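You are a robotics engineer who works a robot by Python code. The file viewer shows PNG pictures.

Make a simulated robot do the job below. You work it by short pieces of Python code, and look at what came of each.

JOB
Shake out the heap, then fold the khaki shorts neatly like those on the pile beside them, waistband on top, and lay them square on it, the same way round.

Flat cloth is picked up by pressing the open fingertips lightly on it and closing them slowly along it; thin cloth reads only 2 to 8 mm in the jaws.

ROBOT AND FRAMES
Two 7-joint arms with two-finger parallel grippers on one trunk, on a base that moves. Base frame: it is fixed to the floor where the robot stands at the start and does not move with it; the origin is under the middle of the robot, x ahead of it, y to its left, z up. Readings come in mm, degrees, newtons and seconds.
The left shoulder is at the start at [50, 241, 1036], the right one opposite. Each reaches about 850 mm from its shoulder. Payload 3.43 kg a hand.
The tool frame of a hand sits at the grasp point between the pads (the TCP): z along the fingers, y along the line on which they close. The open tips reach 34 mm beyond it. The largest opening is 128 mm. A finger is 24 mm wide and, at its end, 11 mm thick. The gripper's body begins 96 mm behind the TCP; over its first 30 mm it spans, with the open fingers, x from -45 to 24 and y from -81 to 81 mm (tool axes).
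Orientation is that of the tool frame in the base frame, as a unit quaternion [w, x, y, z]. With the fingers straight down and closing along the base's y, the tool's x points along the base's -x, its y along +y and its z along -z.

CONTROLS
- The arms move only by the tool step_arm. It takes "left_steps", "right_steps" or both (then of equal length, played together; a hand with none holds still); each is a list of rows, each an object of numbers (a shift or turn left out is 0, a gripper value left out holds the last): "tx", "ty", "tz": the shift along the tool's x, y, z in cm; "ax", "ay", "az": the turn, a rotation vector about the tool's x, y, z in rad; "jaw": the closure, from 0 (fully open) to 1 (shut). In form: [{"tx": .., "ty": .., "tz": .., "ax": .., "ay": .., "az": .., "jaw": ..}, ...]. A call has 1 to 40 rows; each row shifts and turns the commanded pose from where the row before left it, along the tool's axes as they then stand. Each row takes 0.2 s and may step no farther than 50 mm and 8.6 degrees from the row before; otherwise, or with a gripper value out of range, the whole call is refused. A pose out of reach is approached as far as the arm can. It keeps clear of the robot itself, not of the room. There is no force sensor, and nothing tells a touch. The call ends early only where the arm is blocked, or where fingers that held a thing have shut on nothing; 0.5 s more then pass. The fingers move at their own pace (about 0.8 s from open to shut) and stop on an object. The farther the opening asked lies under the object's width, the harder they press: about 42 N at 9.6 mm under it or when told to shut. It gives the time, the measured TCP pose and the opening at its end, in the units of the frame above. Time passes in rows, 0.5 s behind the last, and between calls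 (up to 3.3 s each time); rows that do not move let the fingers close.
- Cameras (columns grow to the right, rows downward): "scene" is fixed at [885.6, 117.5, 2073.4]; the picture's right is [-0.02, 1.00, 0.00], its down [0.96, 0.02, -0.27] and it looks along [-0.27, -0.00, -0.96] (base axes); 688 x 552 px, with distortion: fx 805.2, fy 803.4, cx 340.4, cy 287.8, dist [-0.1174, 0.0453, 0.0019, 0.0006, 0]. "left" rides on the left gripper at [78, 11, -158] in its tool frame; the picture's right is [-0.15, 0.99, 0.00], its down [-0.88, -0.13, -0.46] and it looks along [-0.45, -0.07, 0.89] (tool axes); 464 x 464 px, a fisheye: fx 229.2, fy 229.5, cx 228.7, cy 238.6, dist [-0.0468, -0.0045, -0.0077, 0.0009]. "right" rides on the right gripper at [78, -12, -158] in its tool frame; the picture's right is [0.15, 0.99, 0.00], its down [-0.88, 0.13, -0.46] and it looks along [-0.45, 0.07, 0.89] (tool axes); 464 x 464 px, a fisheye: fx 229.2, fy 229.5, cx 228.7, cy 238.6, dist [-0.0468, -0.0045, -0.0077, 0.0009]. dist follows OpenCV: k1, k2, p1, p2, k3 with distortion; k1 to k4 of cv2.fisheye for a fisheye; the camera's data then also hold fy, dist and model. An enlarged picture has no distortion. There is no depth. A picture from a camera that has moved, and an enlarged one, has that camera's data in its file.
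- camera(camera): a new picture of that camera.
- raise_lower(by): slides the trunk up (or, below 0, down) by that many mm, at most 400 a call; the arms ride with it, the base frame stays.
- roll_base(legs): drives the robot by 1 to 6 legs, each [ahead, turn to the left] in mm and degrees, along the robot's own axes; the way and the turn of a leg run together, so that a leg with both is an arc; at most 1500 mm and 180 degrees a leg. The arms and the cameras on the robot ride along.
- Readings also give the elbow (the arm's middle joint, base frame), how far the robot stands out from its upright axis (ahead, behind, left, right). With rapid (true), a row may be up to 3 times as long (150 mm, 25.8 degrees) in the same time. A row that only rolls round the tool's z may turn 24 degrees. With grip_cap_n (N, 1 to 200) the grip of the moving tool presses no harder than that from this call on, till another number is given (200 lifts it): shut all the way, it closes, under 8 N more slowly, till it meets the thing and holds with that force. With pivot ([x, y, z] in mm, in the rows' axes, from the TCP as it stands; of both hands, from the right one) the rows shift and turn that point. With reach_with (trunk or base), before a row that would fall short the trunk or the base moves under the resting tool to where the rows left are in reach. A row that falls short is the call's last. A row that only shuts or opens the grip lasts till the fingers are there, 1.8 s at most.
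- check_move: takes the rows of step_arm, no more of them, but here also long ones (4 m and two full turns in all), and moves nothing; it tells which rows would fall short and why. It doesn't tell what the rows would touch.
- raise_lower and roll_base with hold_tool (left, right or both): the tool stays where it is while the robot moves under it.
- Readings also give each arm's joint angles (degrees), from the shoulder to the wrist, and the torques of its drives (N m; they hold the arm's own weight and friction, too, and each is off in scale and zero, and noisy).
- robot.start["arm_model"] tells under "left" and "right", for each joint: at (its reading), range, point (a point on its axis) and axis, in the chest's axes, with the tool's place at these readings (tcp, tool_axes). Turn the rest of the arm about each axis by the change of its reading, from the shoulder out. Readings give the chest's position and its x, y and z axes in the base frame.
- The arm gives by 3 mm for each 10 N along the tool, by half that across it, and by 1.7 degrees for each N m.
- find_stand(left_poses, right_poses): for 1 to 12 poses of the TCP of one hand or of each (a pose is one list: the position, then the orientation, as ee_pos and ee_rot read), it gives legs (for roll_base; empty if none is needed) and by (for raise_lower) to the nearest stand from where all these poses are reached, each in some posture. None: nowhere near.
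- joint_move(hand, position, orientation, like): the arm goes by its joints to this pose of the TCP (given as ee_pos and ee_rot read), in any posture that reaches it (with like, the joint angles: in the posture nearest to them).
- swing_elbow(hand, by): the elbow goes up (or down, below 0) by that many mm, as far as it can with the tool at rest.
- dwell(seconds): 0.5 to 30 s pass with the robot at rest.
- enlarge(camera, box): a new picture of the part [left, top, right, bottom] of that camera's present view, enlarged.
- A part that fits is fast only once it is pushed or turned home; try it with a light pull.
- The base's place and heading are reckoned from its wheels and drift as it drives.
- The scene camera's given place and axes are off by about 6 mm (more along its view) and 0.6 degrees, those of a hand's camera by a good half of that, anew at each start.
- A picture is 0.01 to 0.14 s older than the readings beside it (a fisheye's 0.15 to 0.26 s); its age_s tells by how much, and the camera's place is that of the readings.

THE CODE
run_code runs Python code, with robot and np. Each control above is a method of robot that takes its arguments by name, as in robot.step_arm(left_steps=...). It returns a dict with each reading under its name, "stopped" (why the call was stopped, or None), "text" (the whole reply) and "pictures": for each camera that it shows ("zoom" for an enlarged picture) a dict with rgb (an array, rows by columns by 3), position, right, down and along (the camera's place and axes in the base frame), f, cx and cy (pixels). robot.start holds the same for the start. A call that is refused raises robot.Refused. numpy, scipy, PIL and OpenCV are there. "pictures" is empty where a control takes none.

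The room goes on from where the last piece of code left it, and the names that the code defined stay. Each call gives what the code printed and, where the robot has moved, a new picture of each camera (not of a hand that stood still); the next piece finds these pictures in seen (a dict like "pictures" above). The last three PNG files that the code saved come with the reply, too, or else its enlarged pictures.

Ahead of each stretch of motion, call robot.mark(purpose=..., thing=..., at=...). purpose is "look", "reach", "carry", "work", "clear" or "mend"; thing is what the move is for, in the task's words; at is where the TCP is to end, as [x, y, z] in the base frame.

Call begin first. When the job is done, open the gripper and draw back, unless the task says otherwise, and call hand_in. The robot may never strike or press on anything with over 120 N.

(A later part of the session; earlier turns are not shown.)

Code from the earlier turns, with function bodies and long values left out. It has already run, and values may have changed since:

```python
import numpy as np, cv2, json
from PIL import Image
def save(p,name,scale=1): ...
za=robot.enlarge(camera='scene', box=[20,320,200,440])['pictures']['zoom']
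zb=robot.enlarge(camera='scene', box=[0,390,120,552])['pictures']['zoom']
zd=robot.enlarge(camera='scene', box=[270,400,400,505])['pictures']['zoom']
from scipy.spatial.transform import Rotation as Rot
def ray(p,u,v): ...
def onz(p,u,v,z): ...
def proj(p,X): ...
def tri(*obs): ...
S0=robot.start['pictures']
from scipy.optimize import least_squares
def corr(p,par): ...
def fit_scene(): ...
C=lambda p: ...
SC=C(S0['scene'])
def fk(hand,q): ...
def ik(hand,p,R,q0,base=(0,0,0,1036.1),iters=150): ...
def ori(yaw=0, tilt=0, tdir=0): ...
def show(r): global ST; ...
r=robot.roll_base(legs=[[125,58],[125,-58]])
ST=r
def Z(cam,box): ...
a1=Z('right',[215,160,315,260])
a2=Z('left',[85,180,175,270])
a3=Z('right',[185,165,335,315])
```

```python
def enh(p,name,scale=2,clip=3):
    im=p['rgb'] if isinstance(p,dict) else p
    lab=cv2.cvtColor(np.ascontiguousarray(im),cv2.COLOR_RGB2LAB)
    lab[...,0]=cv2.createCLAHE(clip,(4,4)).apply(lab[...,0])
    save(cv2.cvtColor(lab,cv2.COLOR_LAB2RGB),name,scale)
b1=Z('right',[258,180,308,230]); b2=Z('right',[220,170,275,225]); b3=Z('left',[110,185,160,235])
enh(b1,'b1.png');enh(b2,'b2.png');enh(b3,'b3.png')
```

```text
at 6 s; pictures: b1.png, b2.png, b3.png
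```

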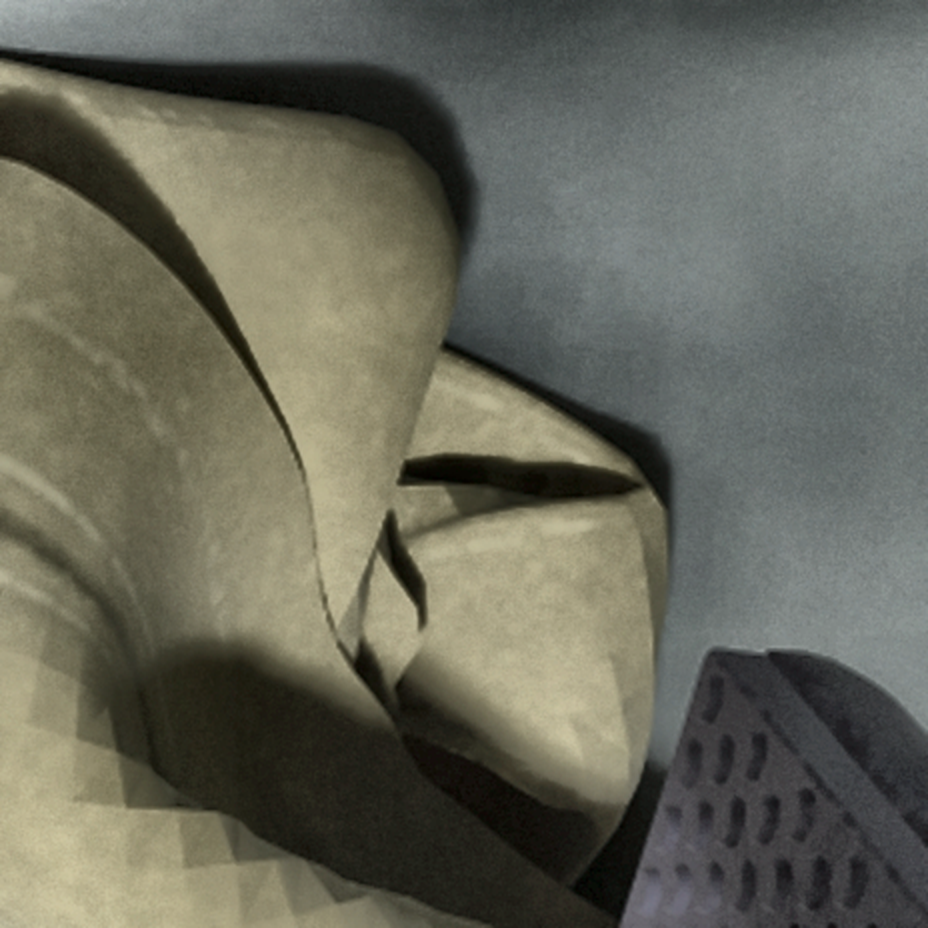

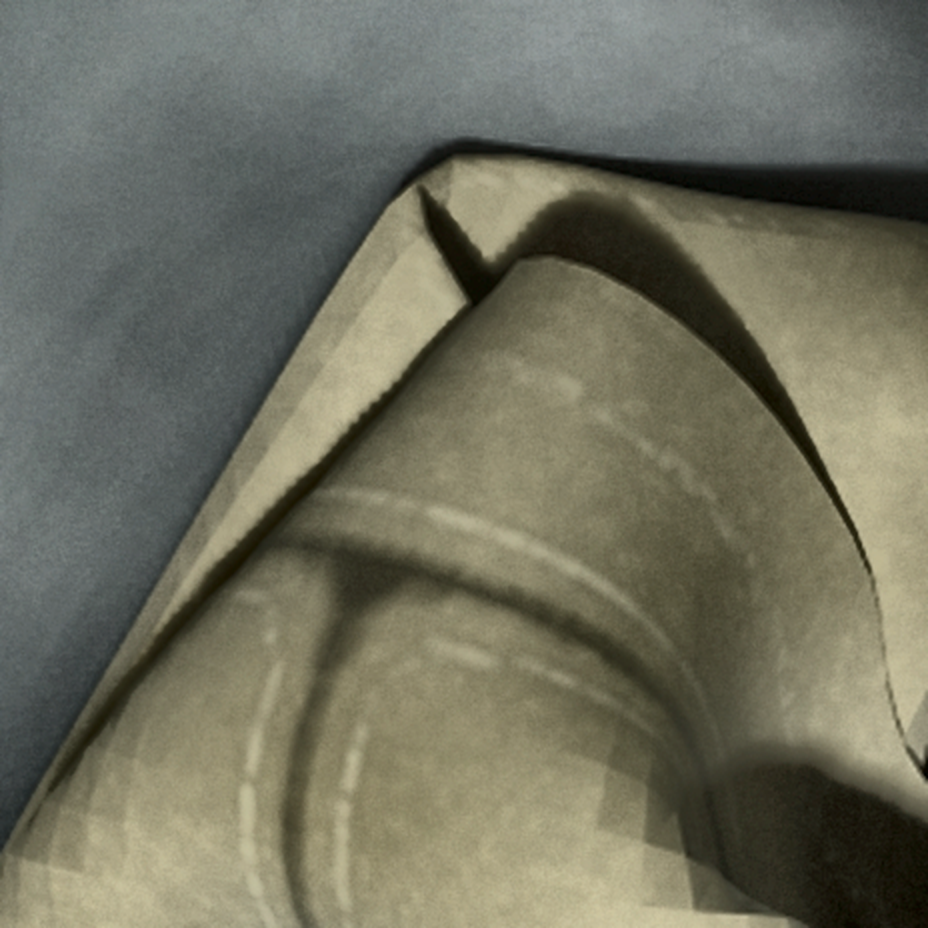

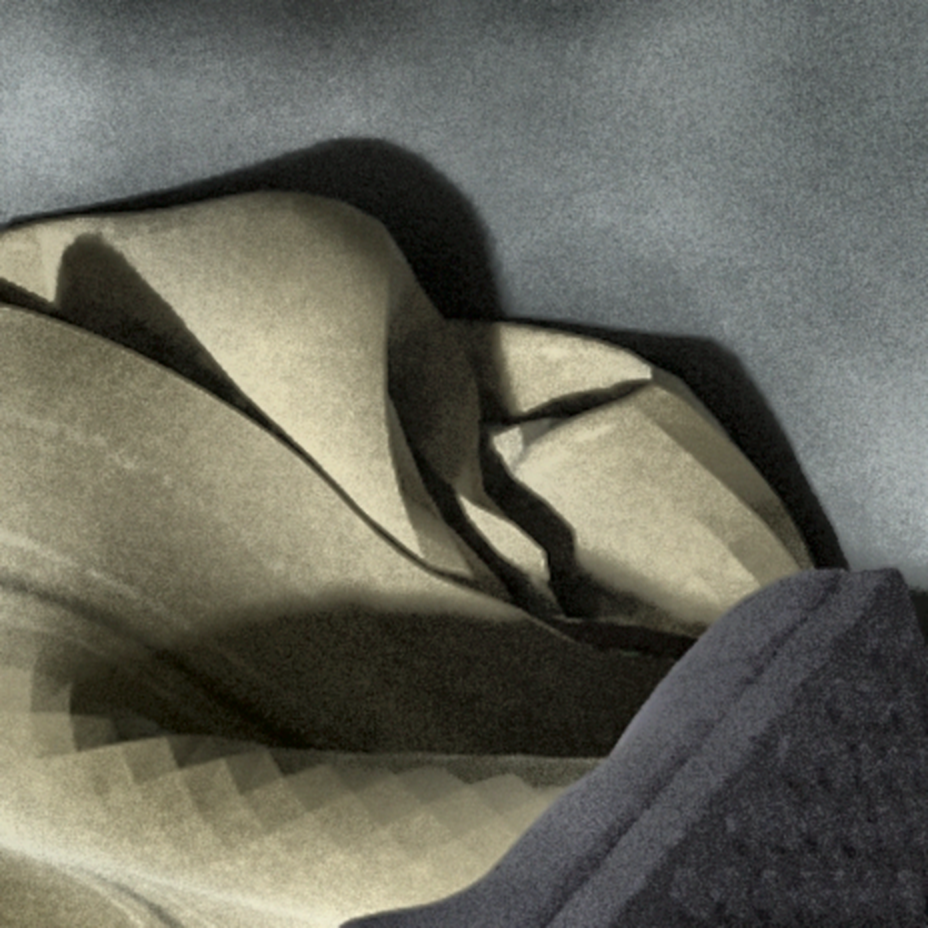

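```python
c1=Z('scene',[300,300,410,388]); c2=Z('right',[35,170,135,270]); c3=Z('left',[250,100,330,180])
enh(c1,'c1.png',1.5); save(c2,'c2.png',2); save(c3,'c3.png',1)
```

```text
at 6 s; pictures: c1.png, c2.png, c3.png
```

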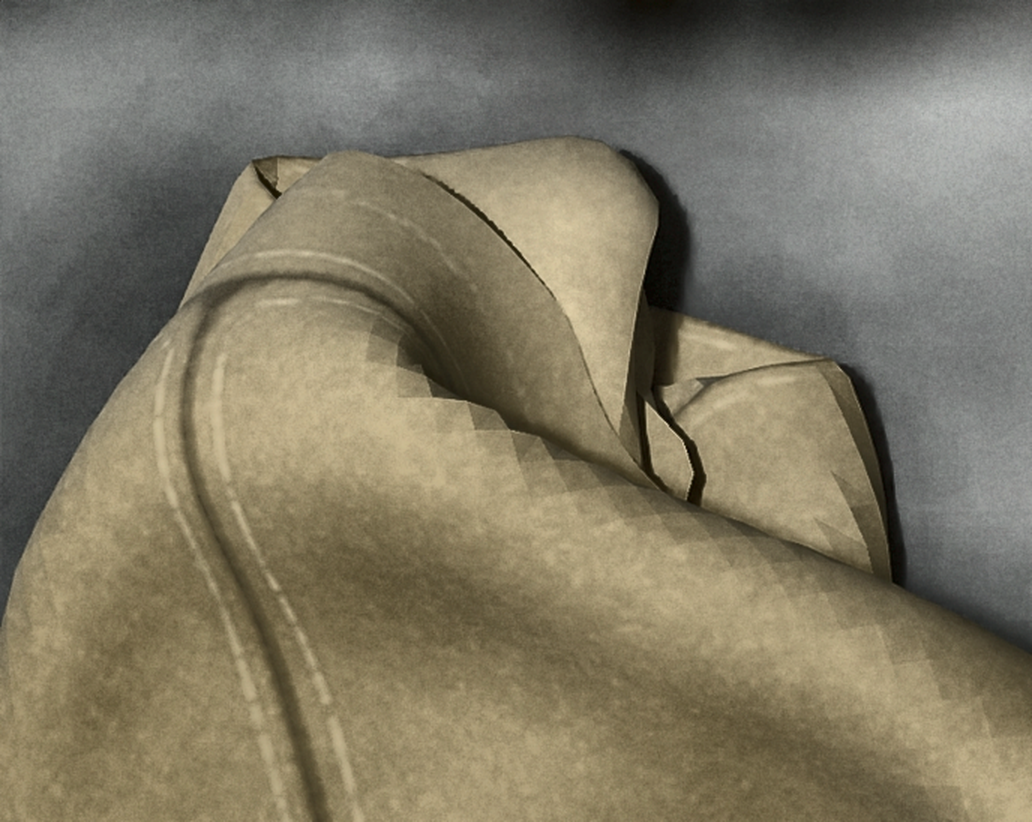

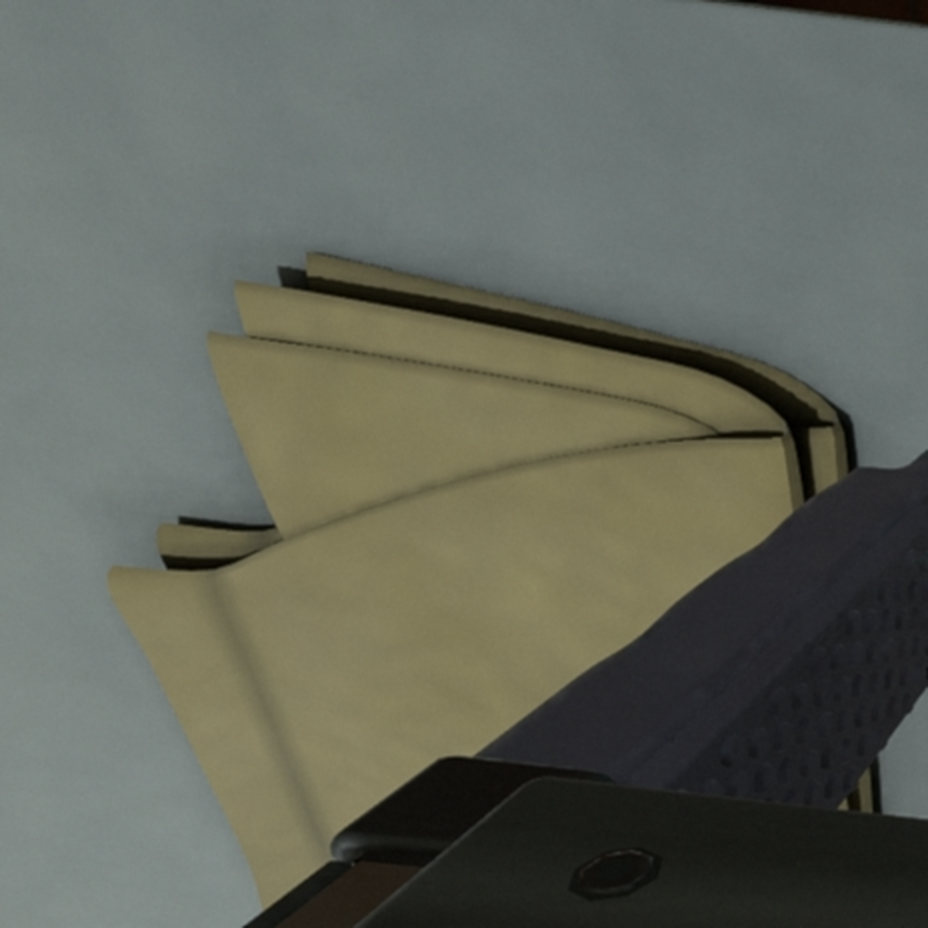

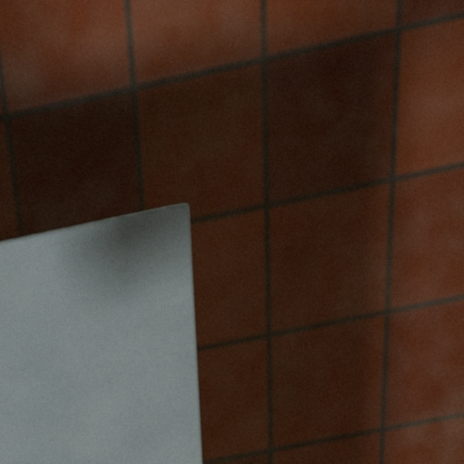

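```python
c4=Z('scene',[215,200,375,310]); c5=Z('scene',[490,180,660,290]); c6=Z('left',[120,205,225,305])
save(c4,'c4.png',1.5); save(c5,'c5.png',1.5); save(c6,'c6.png',2)
```

```text
at 6 s; pictures: c4.png, c5.png, c6.png
```

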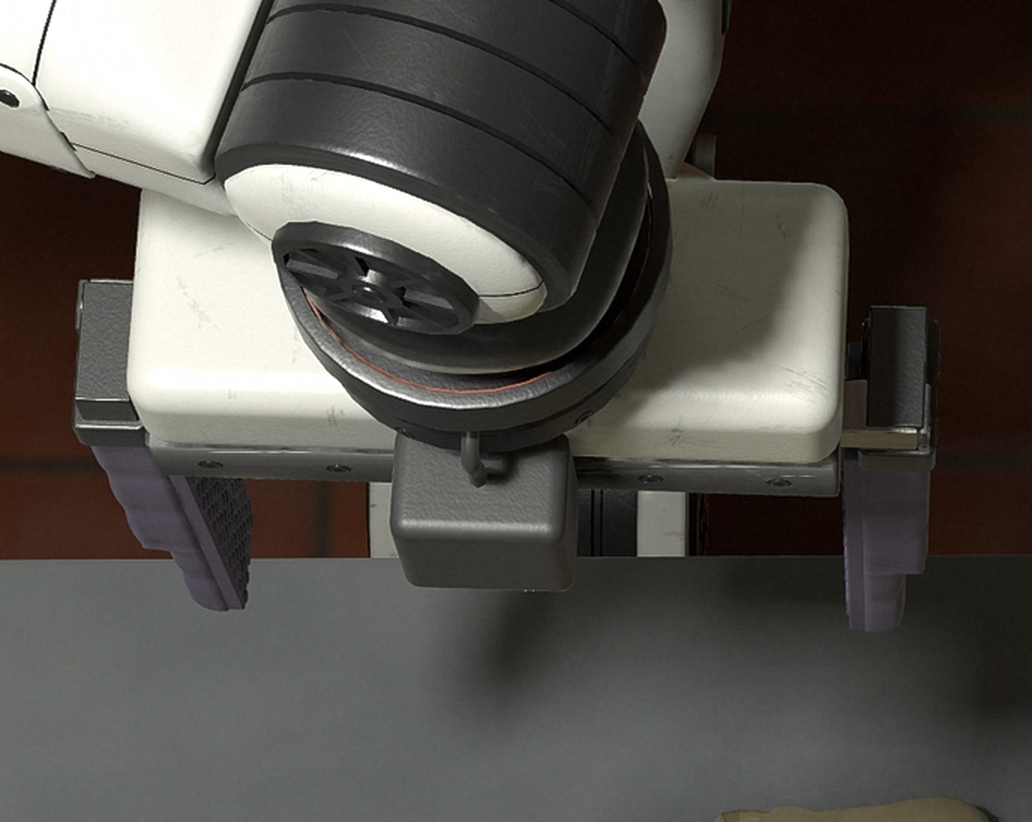

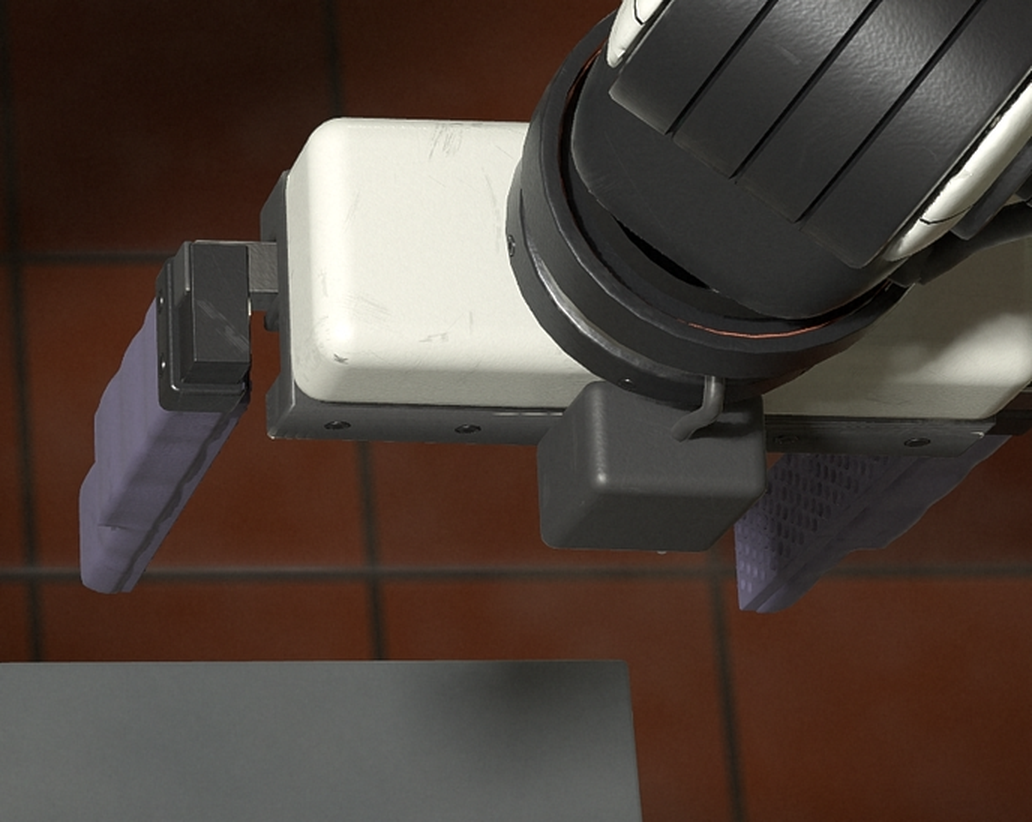

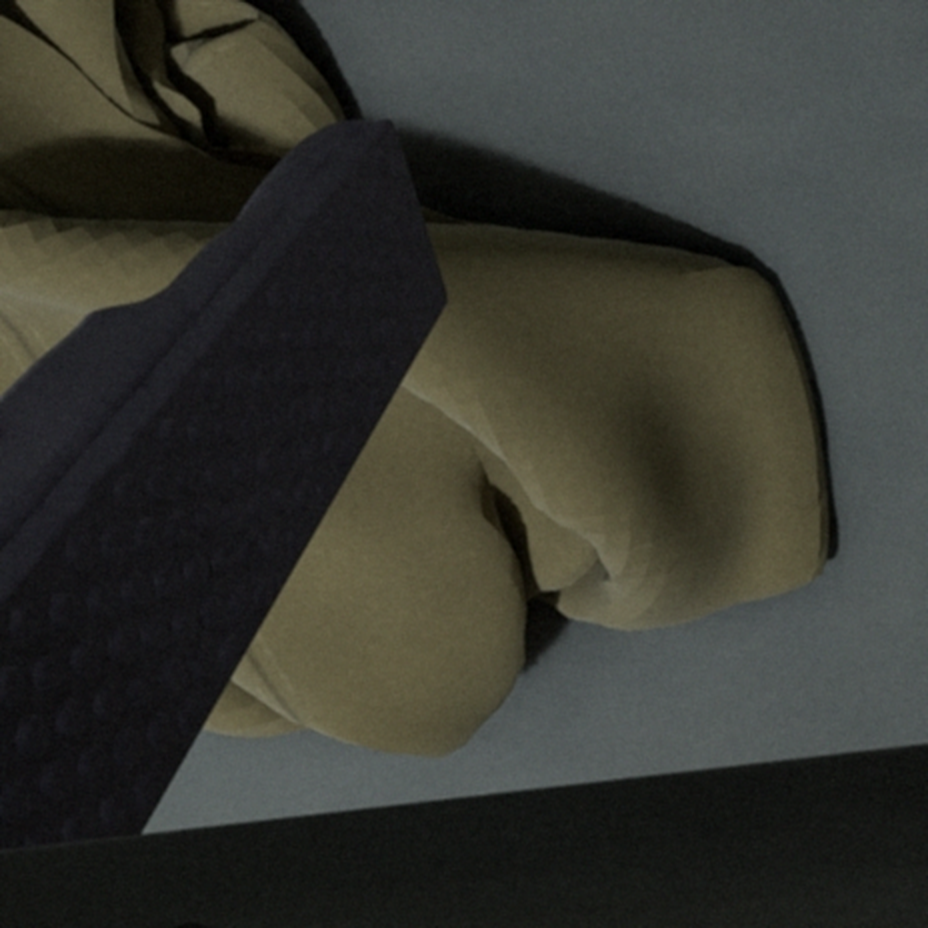

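```python
def pose(r,h):
    q=r[h+'_ee_rot']; return np.array(r[h+'_ee_pos'],float), Rot.from_quat([q[1],q[2],q[3],q[0]]).as_matrix()
def hcorr(p,par):
    # correction in the camera's own axes
    q=dict(p); B=np.stack([p['right'],p['down'],p['along']],1)
    B2=B@Rot.from_rotvec(np.radians(par[:3])).as_matrix()
    q['right'],q['down'],q['along']=B2.T; q['position']=np.array(p['position'])+B@par[3:6]; return q
pR,RR=pose(ST,'right'); pL,RL=pose(ST,'left')
FID=[(c4,pR+RR@[-11,-64,34],(245/1.5,606/1.5),'s'),(c4,pR+RR@[-11,64,34],(848/1.5,629/1.5),'s'),
     (c5,pL+RL@[-11,-64,34],(130/1.5,590/1.5),'s'),(c5,pL+RL@[-11,64,34],(740/1.5,609/1.5),'s')]
TIE={'corner':[(c5,626/1.5,660/1.5,'s'),(c3,189,203,'l')],
 'V1':[(c1,253/1.5,163/1.5,'s'),(b2,422/2,188/2,'r'),(a2,281/2,243/2,'l')],
 'V2':[(c1,832/1.5,362/1.5,'s'),(b1,641/2,487/2,'r'),(b3,652/2,378/2,'l')],
 'T':[(c1,205/1.5,300/1.5,'s'),(b2,355/2,575/2,'r'),(a2,235/2,408/2,'l')],
 'kink':[(c1,695/1.5,470/1.5,'s'),(b1,420/2,622/2,'r'),(b3,547/2,553/2,'l')],
 'hemin':[(zd,46,377,'s'),(a3,77/2,712/2,'r')],
 'hem1':[(za,125,151,'s'),(c2,208/2,333/2,'r')],
 'hem2':[(za,163,111,'s'),(c2,235/2,283/2,'r')],
 'hem3':[(za,208,100,'s'),(c2,307/2,253/2,'r')],
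 'wbn':[(zb,103,60,'s'),(c2,109/2,568/2,'r')],
 'foldn':[(za,578,183,'s'),(c2,781/2,436/2,'r')],
}
HP={'l':np.zeros(6),'r':np.zeros(6)}
def bundle(FID,TIE,SP0=np.zeros(6),sig=(0.8,0.8,1.5,10,10,9),HP0=None,hs=(0.35,0.35,0.35,3.5,3.5,4.5),pr=True):
    names=list(TIE); HP0=HP0 or {'l':np.zeros(6),'r':np.zeros(6)}
    def cam(p,k,x): return corr(p,x[:6]) if k=='s' else hcorr(p,x[6:12] if k=='l' else x[12:18])
    def res(x):
        r=list((x[:6]-SP0)/np.array(sig))+list((x[6:12]-HP0['l'])/hs)+list((x[12:18]-HP0['r'])/hs)
        for p,X,uv,k in FID:
            o,d=ray(cam(p,k,x),*uv); e=(X-o)-d*((X-o)@d); r+=list(e/1.2)
        for i,n in enumerate(names):
            X=x[18+3*i:21+3*i]
            for p,u,v,k in TIE[n]:
                o,d=ray(cam(p,k,x),u,v); e=(X-o)-d*((X-o)@d); r+=list(e/1.0)
        return np.array(r)
    x0=np.r_[SP0,HP0['l'],HP0['r'],np.concatenate([tri(*[t[:3] for t in TIE[n]])[0] for n in names]) if names else []]
    s=least_squares(res,x0); x=s.x
    cov=np.linalg.inv(s.jac.T@s.jac); sd=np.sqrt(np.diag(cov))
    if pr:
        print('cost',round(s.cost,1),'S',np.round(x[:6],2).tolist(),'L',np.round(x[6:12],2).tolist(),'R',np.round(x[12:18],2).tolist())
        for i,n in enumerate(names): print(n,x[18+3*i:21+3*i],sd[18+3*i:21+3*i],tri(*[(cam(p,k,x),u,v) for p,u,v,k in TIE[n]])[1])
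    return x[:6],{'l':x[6:12],'r':x[12:18]},{n:x[18+3*i:21+3*i] for i,n in enumerate(names)}
SP,HP,PT=bundle(FID,TIE)
```

```text
cost 6.1 S [-0.71, 0.03, 0.31, 3.82, -3.15, -1.27] L [-0.05, -0.11, -0.06, -1.43, 0.08, 2.13] R [-0.12, 0.13, -0.03, 0.09, 1.39, 1.87]
corner [494.6 516.8 785. ] [ 3.2  4.5 12.3] [0.2, 0.2]
V1 [580.7  69.8 810.7] [1.8 1.5 5. ] [0.2, 0.3, 0.2]
V2 [613.9 169.8 812.1] [1.8 1.5 4.9] [0.5, 1.0, 1.3]
T [614.1  64.6 850.9] [1.7 1.4 4.6] [0.8, 0.7, 0.2]
kink [634.5 146.7 816.9] [1.8 1.4 4.9] [0.1, 1.1, 1.2]
hemin [828.   -0.3 806.8] [2.  1.8 5.4] [0.0, 0.0]
hem1 [ 642.9 -372.6  823.3] [2.2 3.9 6.1] [0.2, 0.2]
hem2 [ 624.4 -359.2  821. ] [2.2 3.8 6.1] [0.0, 0.0]
hem3 [ 615.5 -346.3  804.9] [2.2 3.8 6.2] [0.3, 0.3]
wbn [ 741.7 -438.9  827.3] [2.3 4.4 6.2] [0.2, 0.2]
foldn [ 653.4 -175.6  827.8] [1.9 2.5 5.4] [0.5, 0.5]
at 6 s; pictures: none, as the robot has not moved
```

```python
from scipy.interpolate import CubicSpline, PchipInterpolator
from scipy.spatial.transform import RotationSpline, Slerp
def J(w): return float(np.clip(1-w/128.,0,1))
def quat(R):
    q=Rot.from_matrix(R).as_quat(); return [float(q[3]),float(q[0]),float(q[1]),float(q[2])]
CMD={h:pose(ST,h) for h in('left','right')}
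def sync(*hs):
    for h in hs or ('left','right'): CMD[h]=pose(ST,h)
def torows(h,poses,jaws=None):
    p,R=CMD[h]; rows=[]
    for i,(p2,R2) in enumerate(poses):
        t=R.T@(np.array(p2)-p)/10; a=Rot.from_matrix(R.T@R2).as_rotvec()
        row=dict(tx=float(t[0]),ty=float(t[1]),tz=float(t[2]),ax=float(a[0]),ay=float(a[1]),az=float(a[2]))
        if jaws is not None and jaws[i] is not None: row['jaw']=float(jaws[i])
        rows.append(row); p,R=np.array(p2,float),R2
    return rows
def curve(h,wps,knots=None):
    P=[CMD[h][0]]+[np.array(w[0],float) for w in wps]; Rs=[CMD[h][1]]
    for w in wps: Rs.append(Rs[-1] if w[1] is None else w[1])
    P=np.array(P); Rr=Rot.from_matrix(np.array(Rs))
    if knots is None:
        d=np.maximum(np.maximum(np.linalg.norm(np.diff(P,axis=0),axis=1),np.degrees((Rr[:-1].inv()*Rr[1:]).magnitude())*5.8),1e-3)
        knots=np.r_[0,np.cumsum(d)]/d.sum()
    fp=PchipInterpolator(knots,P); fr=Slerp(knots,Rr)
    return lambda s:(fp(np.clip(s,0,1)),fr(np.clip(s,0,1)).as_matrix())
def ease(n,a=0.25):
    t=(np.arange(n)+0.5)/n; v=np.minimum(1,np.minimum(t/a,(1-t)/a)*0.8+0.2); return np.cumsum(v)/v.sum()
def plan(left=None,right=None,v=42,w=8.0,knots=None,nmin=2):
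    cs={h:curve(h,x,knots) for h,x in(('left',left),('right',right)) if x}
    for n in range(nmin,200):
        out={h:[c(s) for s in ease(n)] for h,c in cs.items()}; ok=True
        for h in out:
            for r in torows(h,out[h]):
                if np.linalg.norm([r['tx'],r['ty'],r['tz']])*10>v or np.degrees(np.linalg.norm([r['ax'],r['ay'],r['az']]))>w: ok=False;break
        if ok: return out
def jw(j,n):
    if j is None: return None
    if np.isscalar(j): return [j]*n
    return list(j)
def check(pl):
    kw={h+'_steps':torows(h,pl[h][:40]) for h in pl}
    r=robot.check_move(**kw); print(len(next(iter(pl.values()))),'rows;',r['text']); return r
def go(pl,jl=None,jr=None,quiet=False,**kw):
    global ST
    n=len(next(iter(pl.values()))); js={'left':jw(jl,n),'right':jw(jr,n)}
    for a in range(0,n,40):
        k={h+'_steps':torows(h,pl[h][a:a+40],js[h][a:a+40] if js[h] else None) for h in pl}
        r=robot.step_arm(**k,**kw); ST=r
        for h in pl: CMD[h]=(np.array(pl[h][a:a+40][-1][0],float),pl[h][a:a+40][-1][1])
        if r['stopped']: print('STOPPED',r['stopped']); print(r['text']); sync(*pl); break
    if not quiet: rep(*pl)
    return r
def rep(*hs):
    for h in hs or ('left','right'):
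        p,R=pose(ST,h)
        print(h,'pos',p,'err',p-CMD[h][0],'aerr %.1f'%np.degrees(Rot.from_matrix(R@CMD[h][1].T).magnitude()),'w',ST[h+'_gripper_width'],'q',ST[h+'_joint angles'],'elbow',ST[h+'_elbow'])
    print('t',ST['clock'],'chest',ST['chest position'],'base',ST['robot x, y, heading'])
def cc(p,k): return corr(p,SP) if k=='s' else hcorr(p,HP[k])
# points of the waistband
print('edge top',tri((cc(c1,'s'),360/1.5,152/1.5),(cc(b2,'r'),550/2,255/2)))
print('edge mid',tri((cc(c1,'s'),570/1.5,322/1.5),(cc(b2,'r'),873/2,578/2)))
print('stitch',tri((cc(c1,'s'),362/1.5,205/1.5),(cc(b2,'r'),570/2,385/2)))
Rg=ori(-40)
pl=plan(right=[([596,72,935],Rg)]); check(pl)
```

```text
edge top (array([582.6,  86. , 824.5]), [2.8, 2.8])
edge mid (array([612.5, 124.9, 832.1]), [0.1, 0.1])
stitch (array([594.1,  87.9, 835.4]), [1.5, 1.5])
6 rows; every row is in reach
at 6 s; pictures: scene
```

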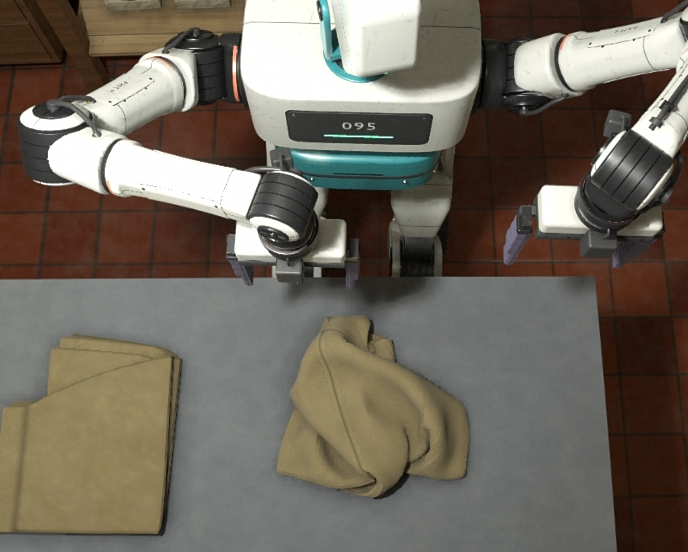

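```python
robot.mark(purpose='reach',thing='waistband of the khaki shorts',at=[602,78,855])
n=len(pl['right'])
go(pl,jr=np.linspace(0,J(76),n))
d1=Z('right',[150,130,310,290]); save(d1,'d1.png',2)
```

```text
right pos [596.2  72.1 935. ] err [0.2 0.1 0. ] aerr 0.3 w 75.6 q [126.9, 18.7, -107.1, 102.5, -56.4, 80.3, -65.4] elbow [502.0, -209.0, 1212.0]
t 7.3 chest [212.8, 116.8, 1036.5] base [211.5, 114.6, -0.8]
at 7 s; pictures: scene, right, d1.png
```

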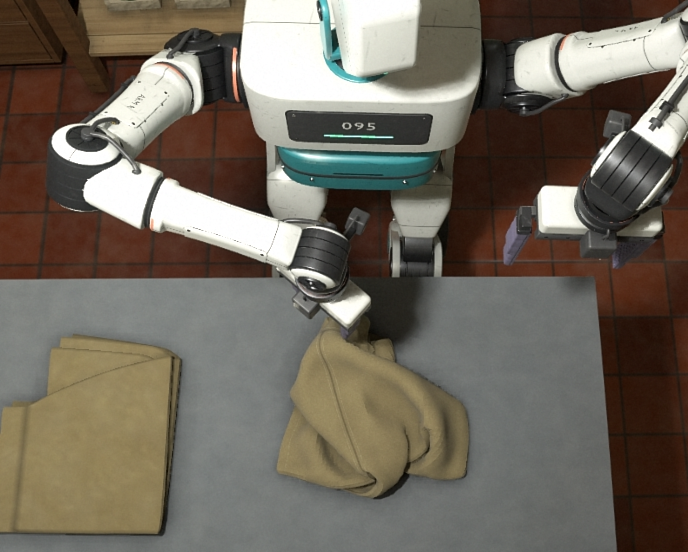

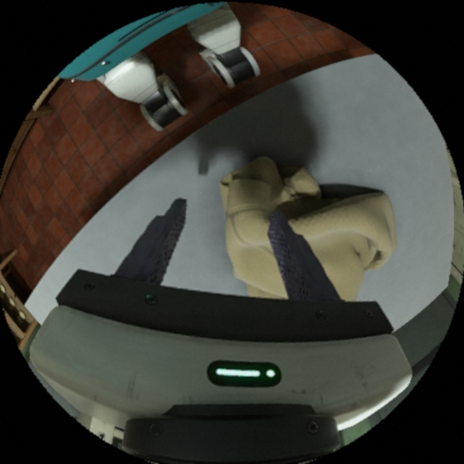

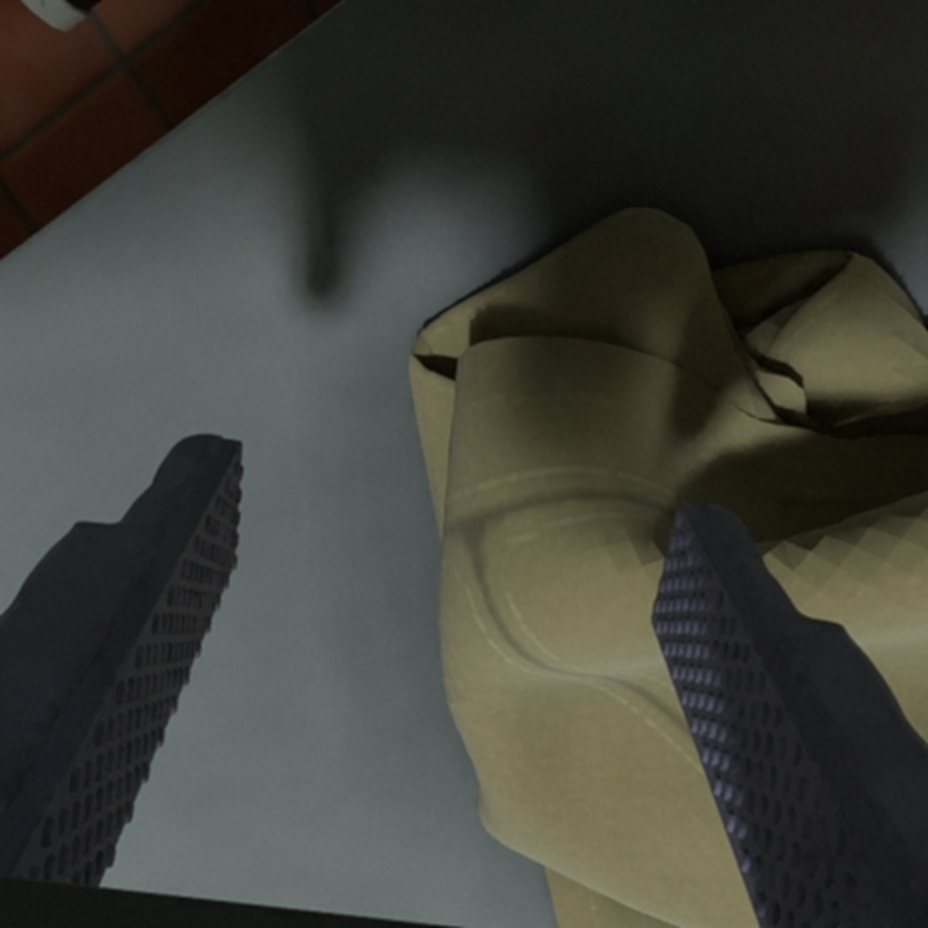

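```python
TIE['V1'].append((d1,412/2,355/2,'r')); TIE['V2'].append((d1,853/2,255/2,'r')); TIE['T'].append((d1,468/2,530/2,'r')); TIE['kink'].append((d1,800/2,381/2,'r'))
SP,HP,PT=bundle(FID,TIE)
def tips(p,R,w):
    return [np.array([p+R@[x,s*y,34] for x,y in((-12,w/2),(12,w/2),(12,w/2+11),(-12,w/2+11))]) for s in(-1,1)]
def overlay(p,k,polys,name,scale=2,col=(255,0,0)):
    im=np.array(Image.fromarray(p['rgb']).resize((int(p['rgb'].shape[1]*scale),int(p['rgb'].shape[0]*scale)),Image.LANCZOS))
    for P in polys:
        uv=(proj(cc(p,k),P)+0.5)*scale-0.5
        if len(uv)==1: cv2.circle(im,tuple(int(a) for a in uv[0]),4,col,1,cv2.LINE_AA)
        else: cv2.polylines(im,[np.round(uv).astype(np.int32)],True,col,1,cv2.LINE_AA)
    save(im,name)
tp=tips(np.array([604,80,855.]),Rg,76)
overlay(d1,'r',tp+tips(*pose(ST,'right'),76),'o1.png'); overlay(c1,'s',tp,'o2.png',1.5)
# height of the top layer along the waistband stitch / groove
for (u,v) in [(520,502),(580,495),(640,503),(675,520)]:
    print([ (z,np.round(proj(cc(c1,'s'),onz(cc(d1,'r'),u/2,v/2,z))[0]*1.5).tolist()) for z in (825,835,845,855)])
```

```text
cost 6.9 S [-0.75, 0.03, 0.32, 3.83, -2.53, -1.19] L [-0.04, -0.12, -0.05, -1.53, 0.01, 2.45] R [-0.12, 0.13, -0.04, -0.04, 1.29, 1.71]
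corner [494.7 516.6 785.2] [ 2.9  4.4 12. ] [0.2, 0.2]
V1 [580.7  69.5 810.5] [1.2 1.2 4.7] [0.3, 0.3, 0.4, 0.5]
V2 [614.  169.7 812.2] [1.2 1.1 4.5] [0.4, 0.8, 1.5, 0.6]
T [613.9  64.5 850.5] [1.1 1.1 4.3] [0.9, 0.6, 0.3, 0.5]
kink [634.3 146.6 816.6] [1.2 1.1 4.5] [0.1, 1.0, 1.3, 0.4]
hemin [828.   -0.5 806.7] [1.6 1.6 5.1] [0.0, 0.0]
hem1 [ 642.9 -372.8  823.3] [1.9 3.5 6. ] [0.2, 0.2]
hem2 [ 624.4 -359.5  821.1] [1.9 3.4 6. ] [0.0, 0.0]
hem3 [ 615.4 -346.6  805. ] [1.9 3.4 6.1] [0.3, 0.3]
wbn [ 741.7 -439.2  827.4] [2.1 4.  6.1] [0.2, 0.2]
foldn [ 653.3 -175.8  827.7] [1.5 2.1 5.3] [0.6, 0.6]
[(825, [273.0, 385.0]), (835, [281.0, 352.0]), (845, [288.0, 319.0]), (855, [296.0, 286.0])]
[(825, [352.0, 421.0]), (835, [357.0, 388.0]), (845, [362.0, 354.0]), (855, [367.0, 319.0])]
[(825, [419.0, 478.0]), (835, [422.0, 442.0]), (845, [425.0, 407.0]), (855, [428.0, 370.0])]
[(825, [450.0, 528.0]), (835, [452.0, 491.0]), (845, [454.0, 453.0]), (855, [456.0, 415.0])]
at 7 s; pictures: o1.png, o2.png
```

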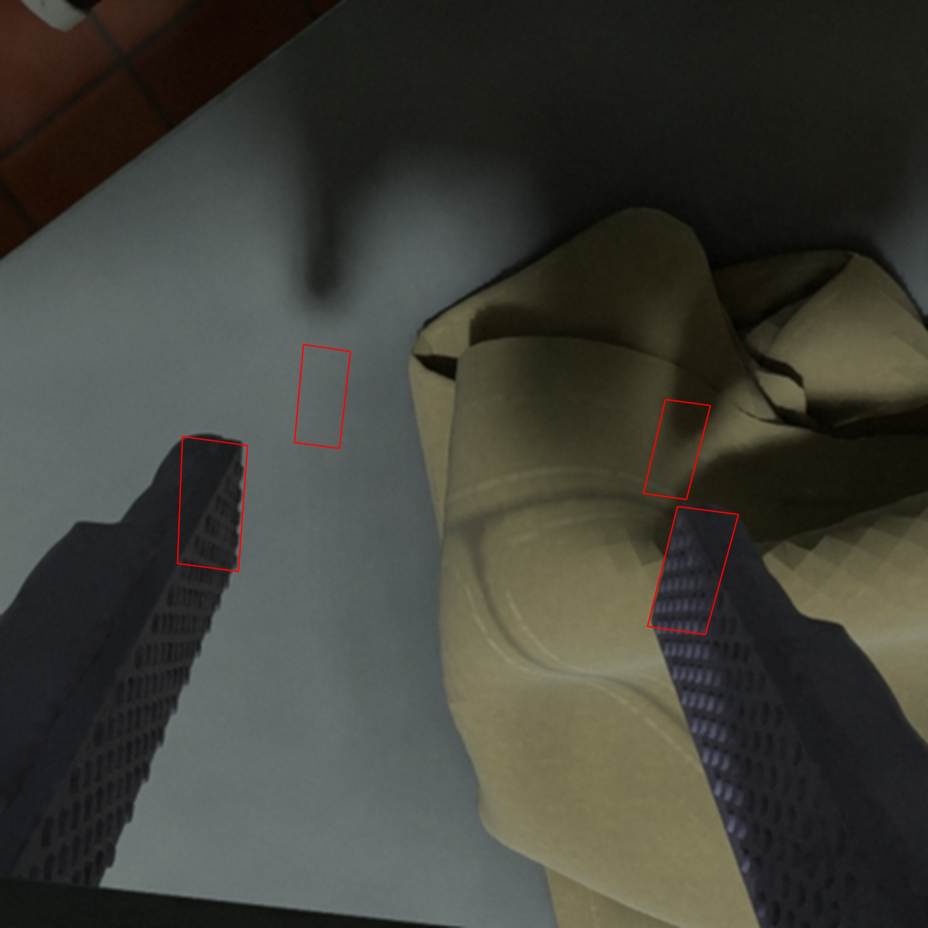

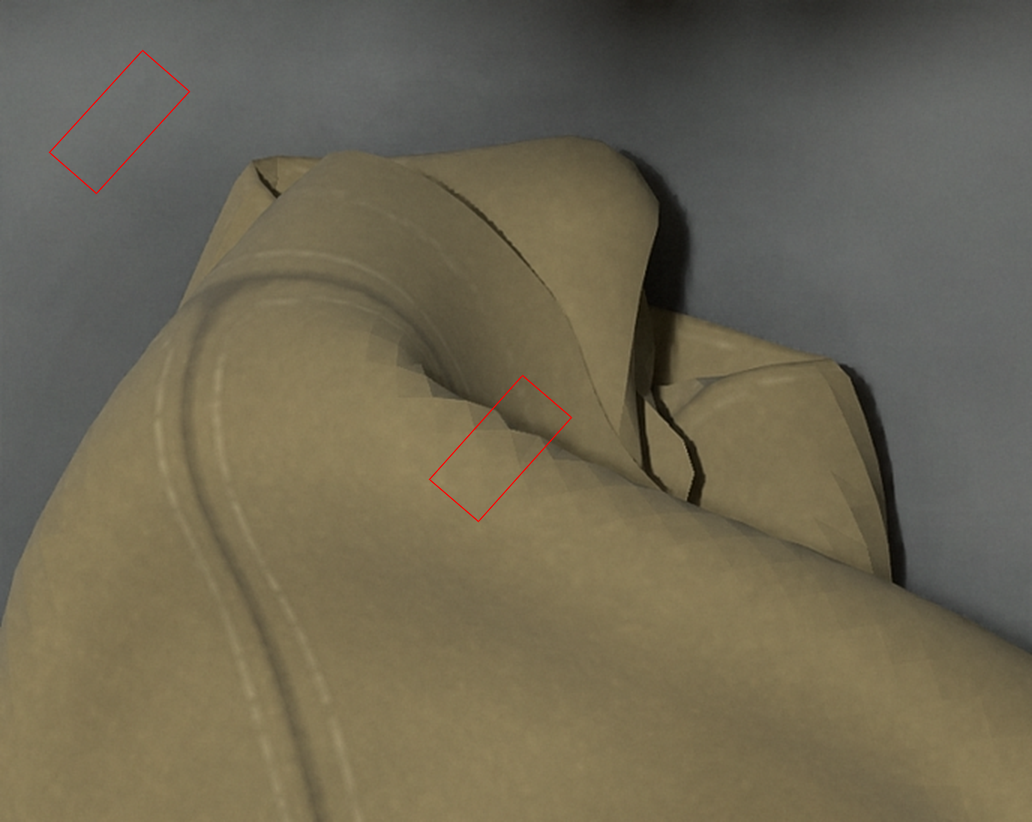

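```python
pl=plan(right=[([604,79,858],Rg)],v=25); n=len(pl['right'])
last=pl['right'][-1]
pl['right']+= [last]*7
go(pl,jr=[J(72)]*(n+1)+[J(w) for w in(58,44,30,16,0,0)])
d2=Z('right',[150,130,310,290]); save(d2,'d2.png',2)
```

```text
right pos [604.8  79.1 858.5] err [0.8 0.1 0.5] aerr 0.3 w 4.5 q [120.4, 16.3, -112.7, 104.8, -64.1, 71.2, -62.6] elbow [524.0, -198.0, 1182.0]
t 11.0 chest [212.8, 116.9, 1035.5] base [211.5, 114.6, -0.8]
at 11 s; pictures: scene, right, d2.png
```

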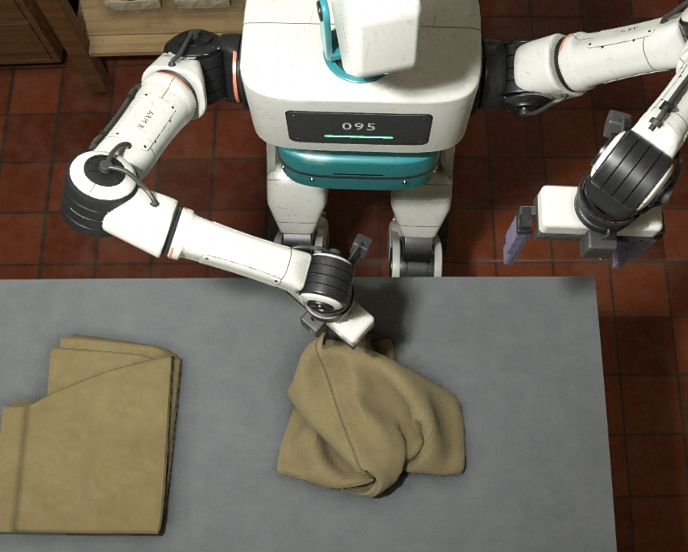

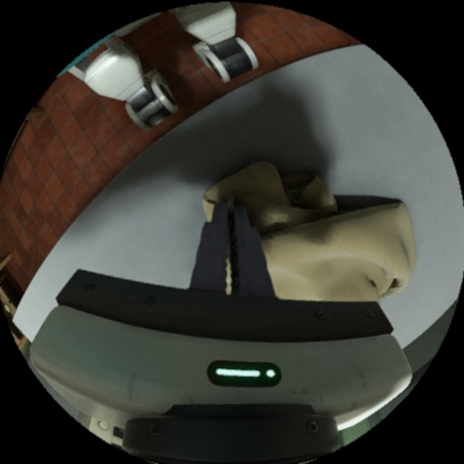

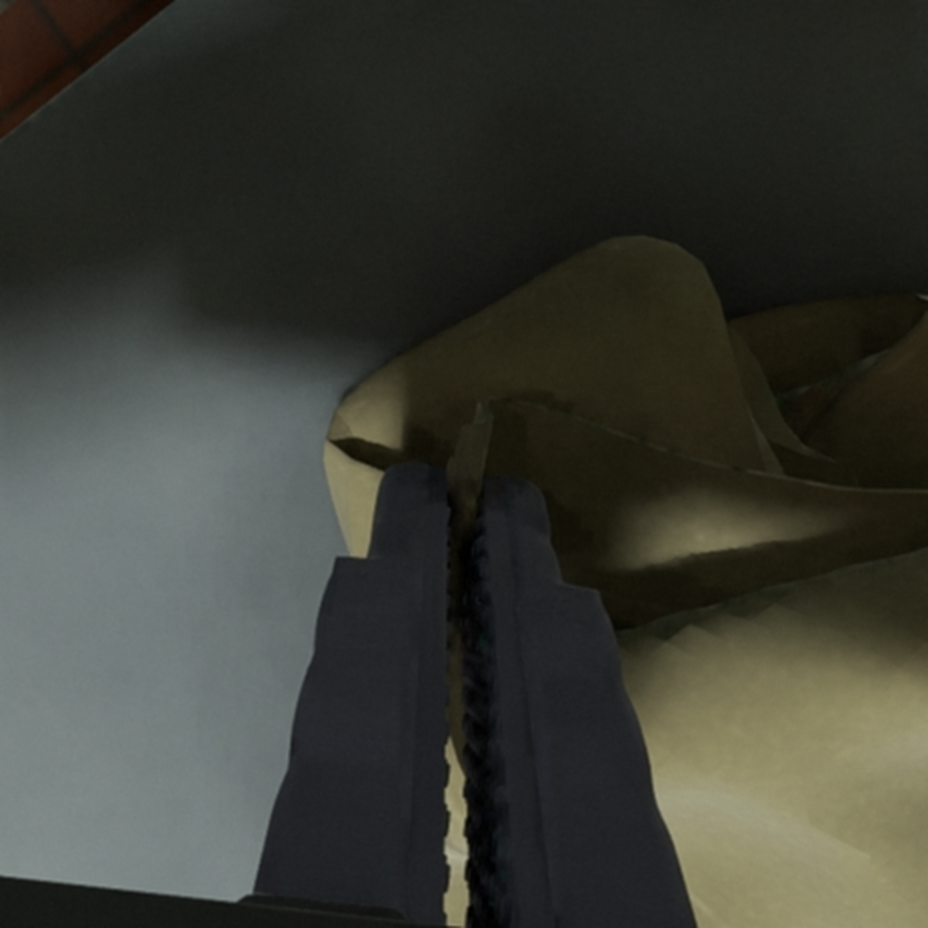

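```python
robot.mark(purpose='work',thing='shake out the heap: lift the shorts by the waistband',at=[690,110,1400])
ST=robot.raise_lower(by=185); sync(); rep()
pl=plan(right=[([690,110,1400],ori(-40,35,50))],v=40); check(pl)
```

```text
left pos [ 569.2  377.8 1321.2] err [0. 0. 0.] aerr 0.0 w 128.1 q [-13.3, 140.1, 47.3, 91.8, 142.0, -106.2, 37.7] elbow [339.0, 544.0, 1458.0]
right pos [ 604.5   79.  1042.5] err [0. 0. 0.] aerr 0.0 w 4.5 q [120.3, 16.2, -112.9, 104.6, -63.9, 71.2, -62.7] elbow [524.0, -197.0, 1367.0]
t 14.0 chest [213.0, 116.8, 1221.0] base [211.5, 114.6, -0.8]
12 rows; every row is in reach
at 14 s; pictures: scene, right, left
```

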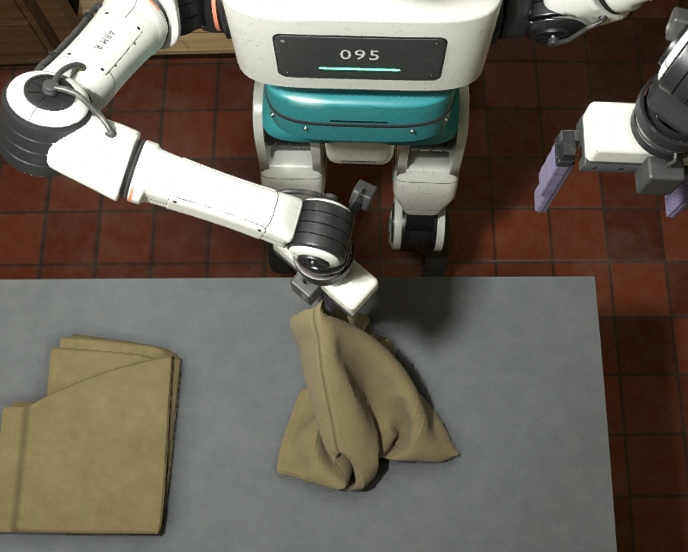

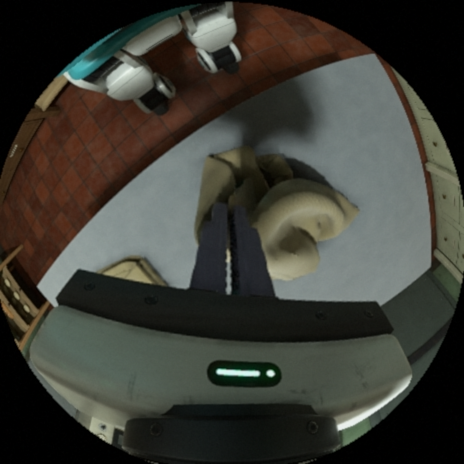

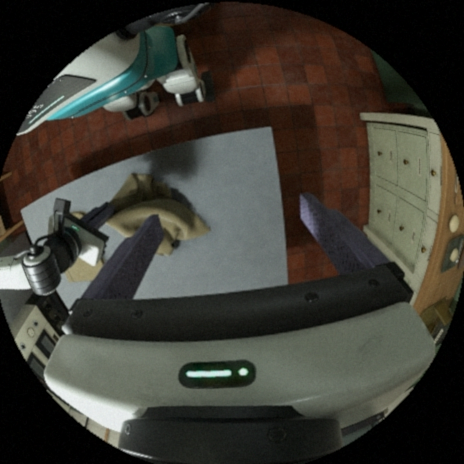

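```python
go(pl)
```

```text
right pos [ 689.1  110.7 1400.9] err [-0.9  0.7  0.9] aerr 0.5 w 4.5 q [138.5, 18.8, -91.4, 69.5, -54.6, 83.1, -81.6] elbow [457.0, -209.0, 1445.0]
t 17.4 chest [212.9, 116.8, 1220.7] base [211.5, 114.6, -0.8]
at 17 s; pictures: scene, right
```

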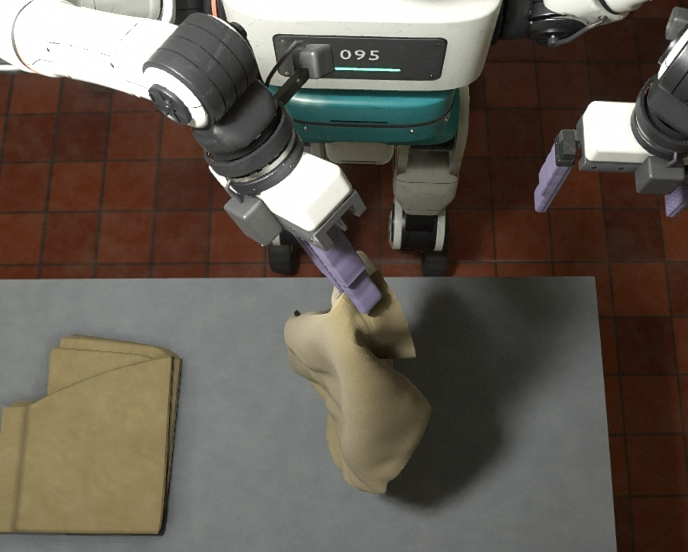

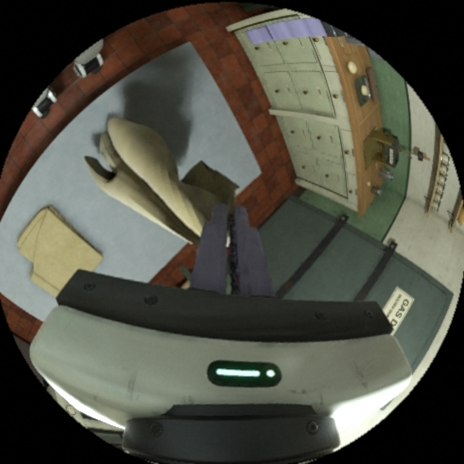

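```python
e0=robot.camera(camera='left')['pictures']['left']
e1=Z('right',[75,100,255,280]); e2=Z('scene',[250,235,480,505]); e3=Z('left',[10,160,210,360])
enh(e1,'e1.png',2,2); enh(e2,'e2.png',1.5,2); enh(e3,'e3.png',2,2)
```

```text
at 21 s; pictures: e1.png, e2.png, e3.png
```

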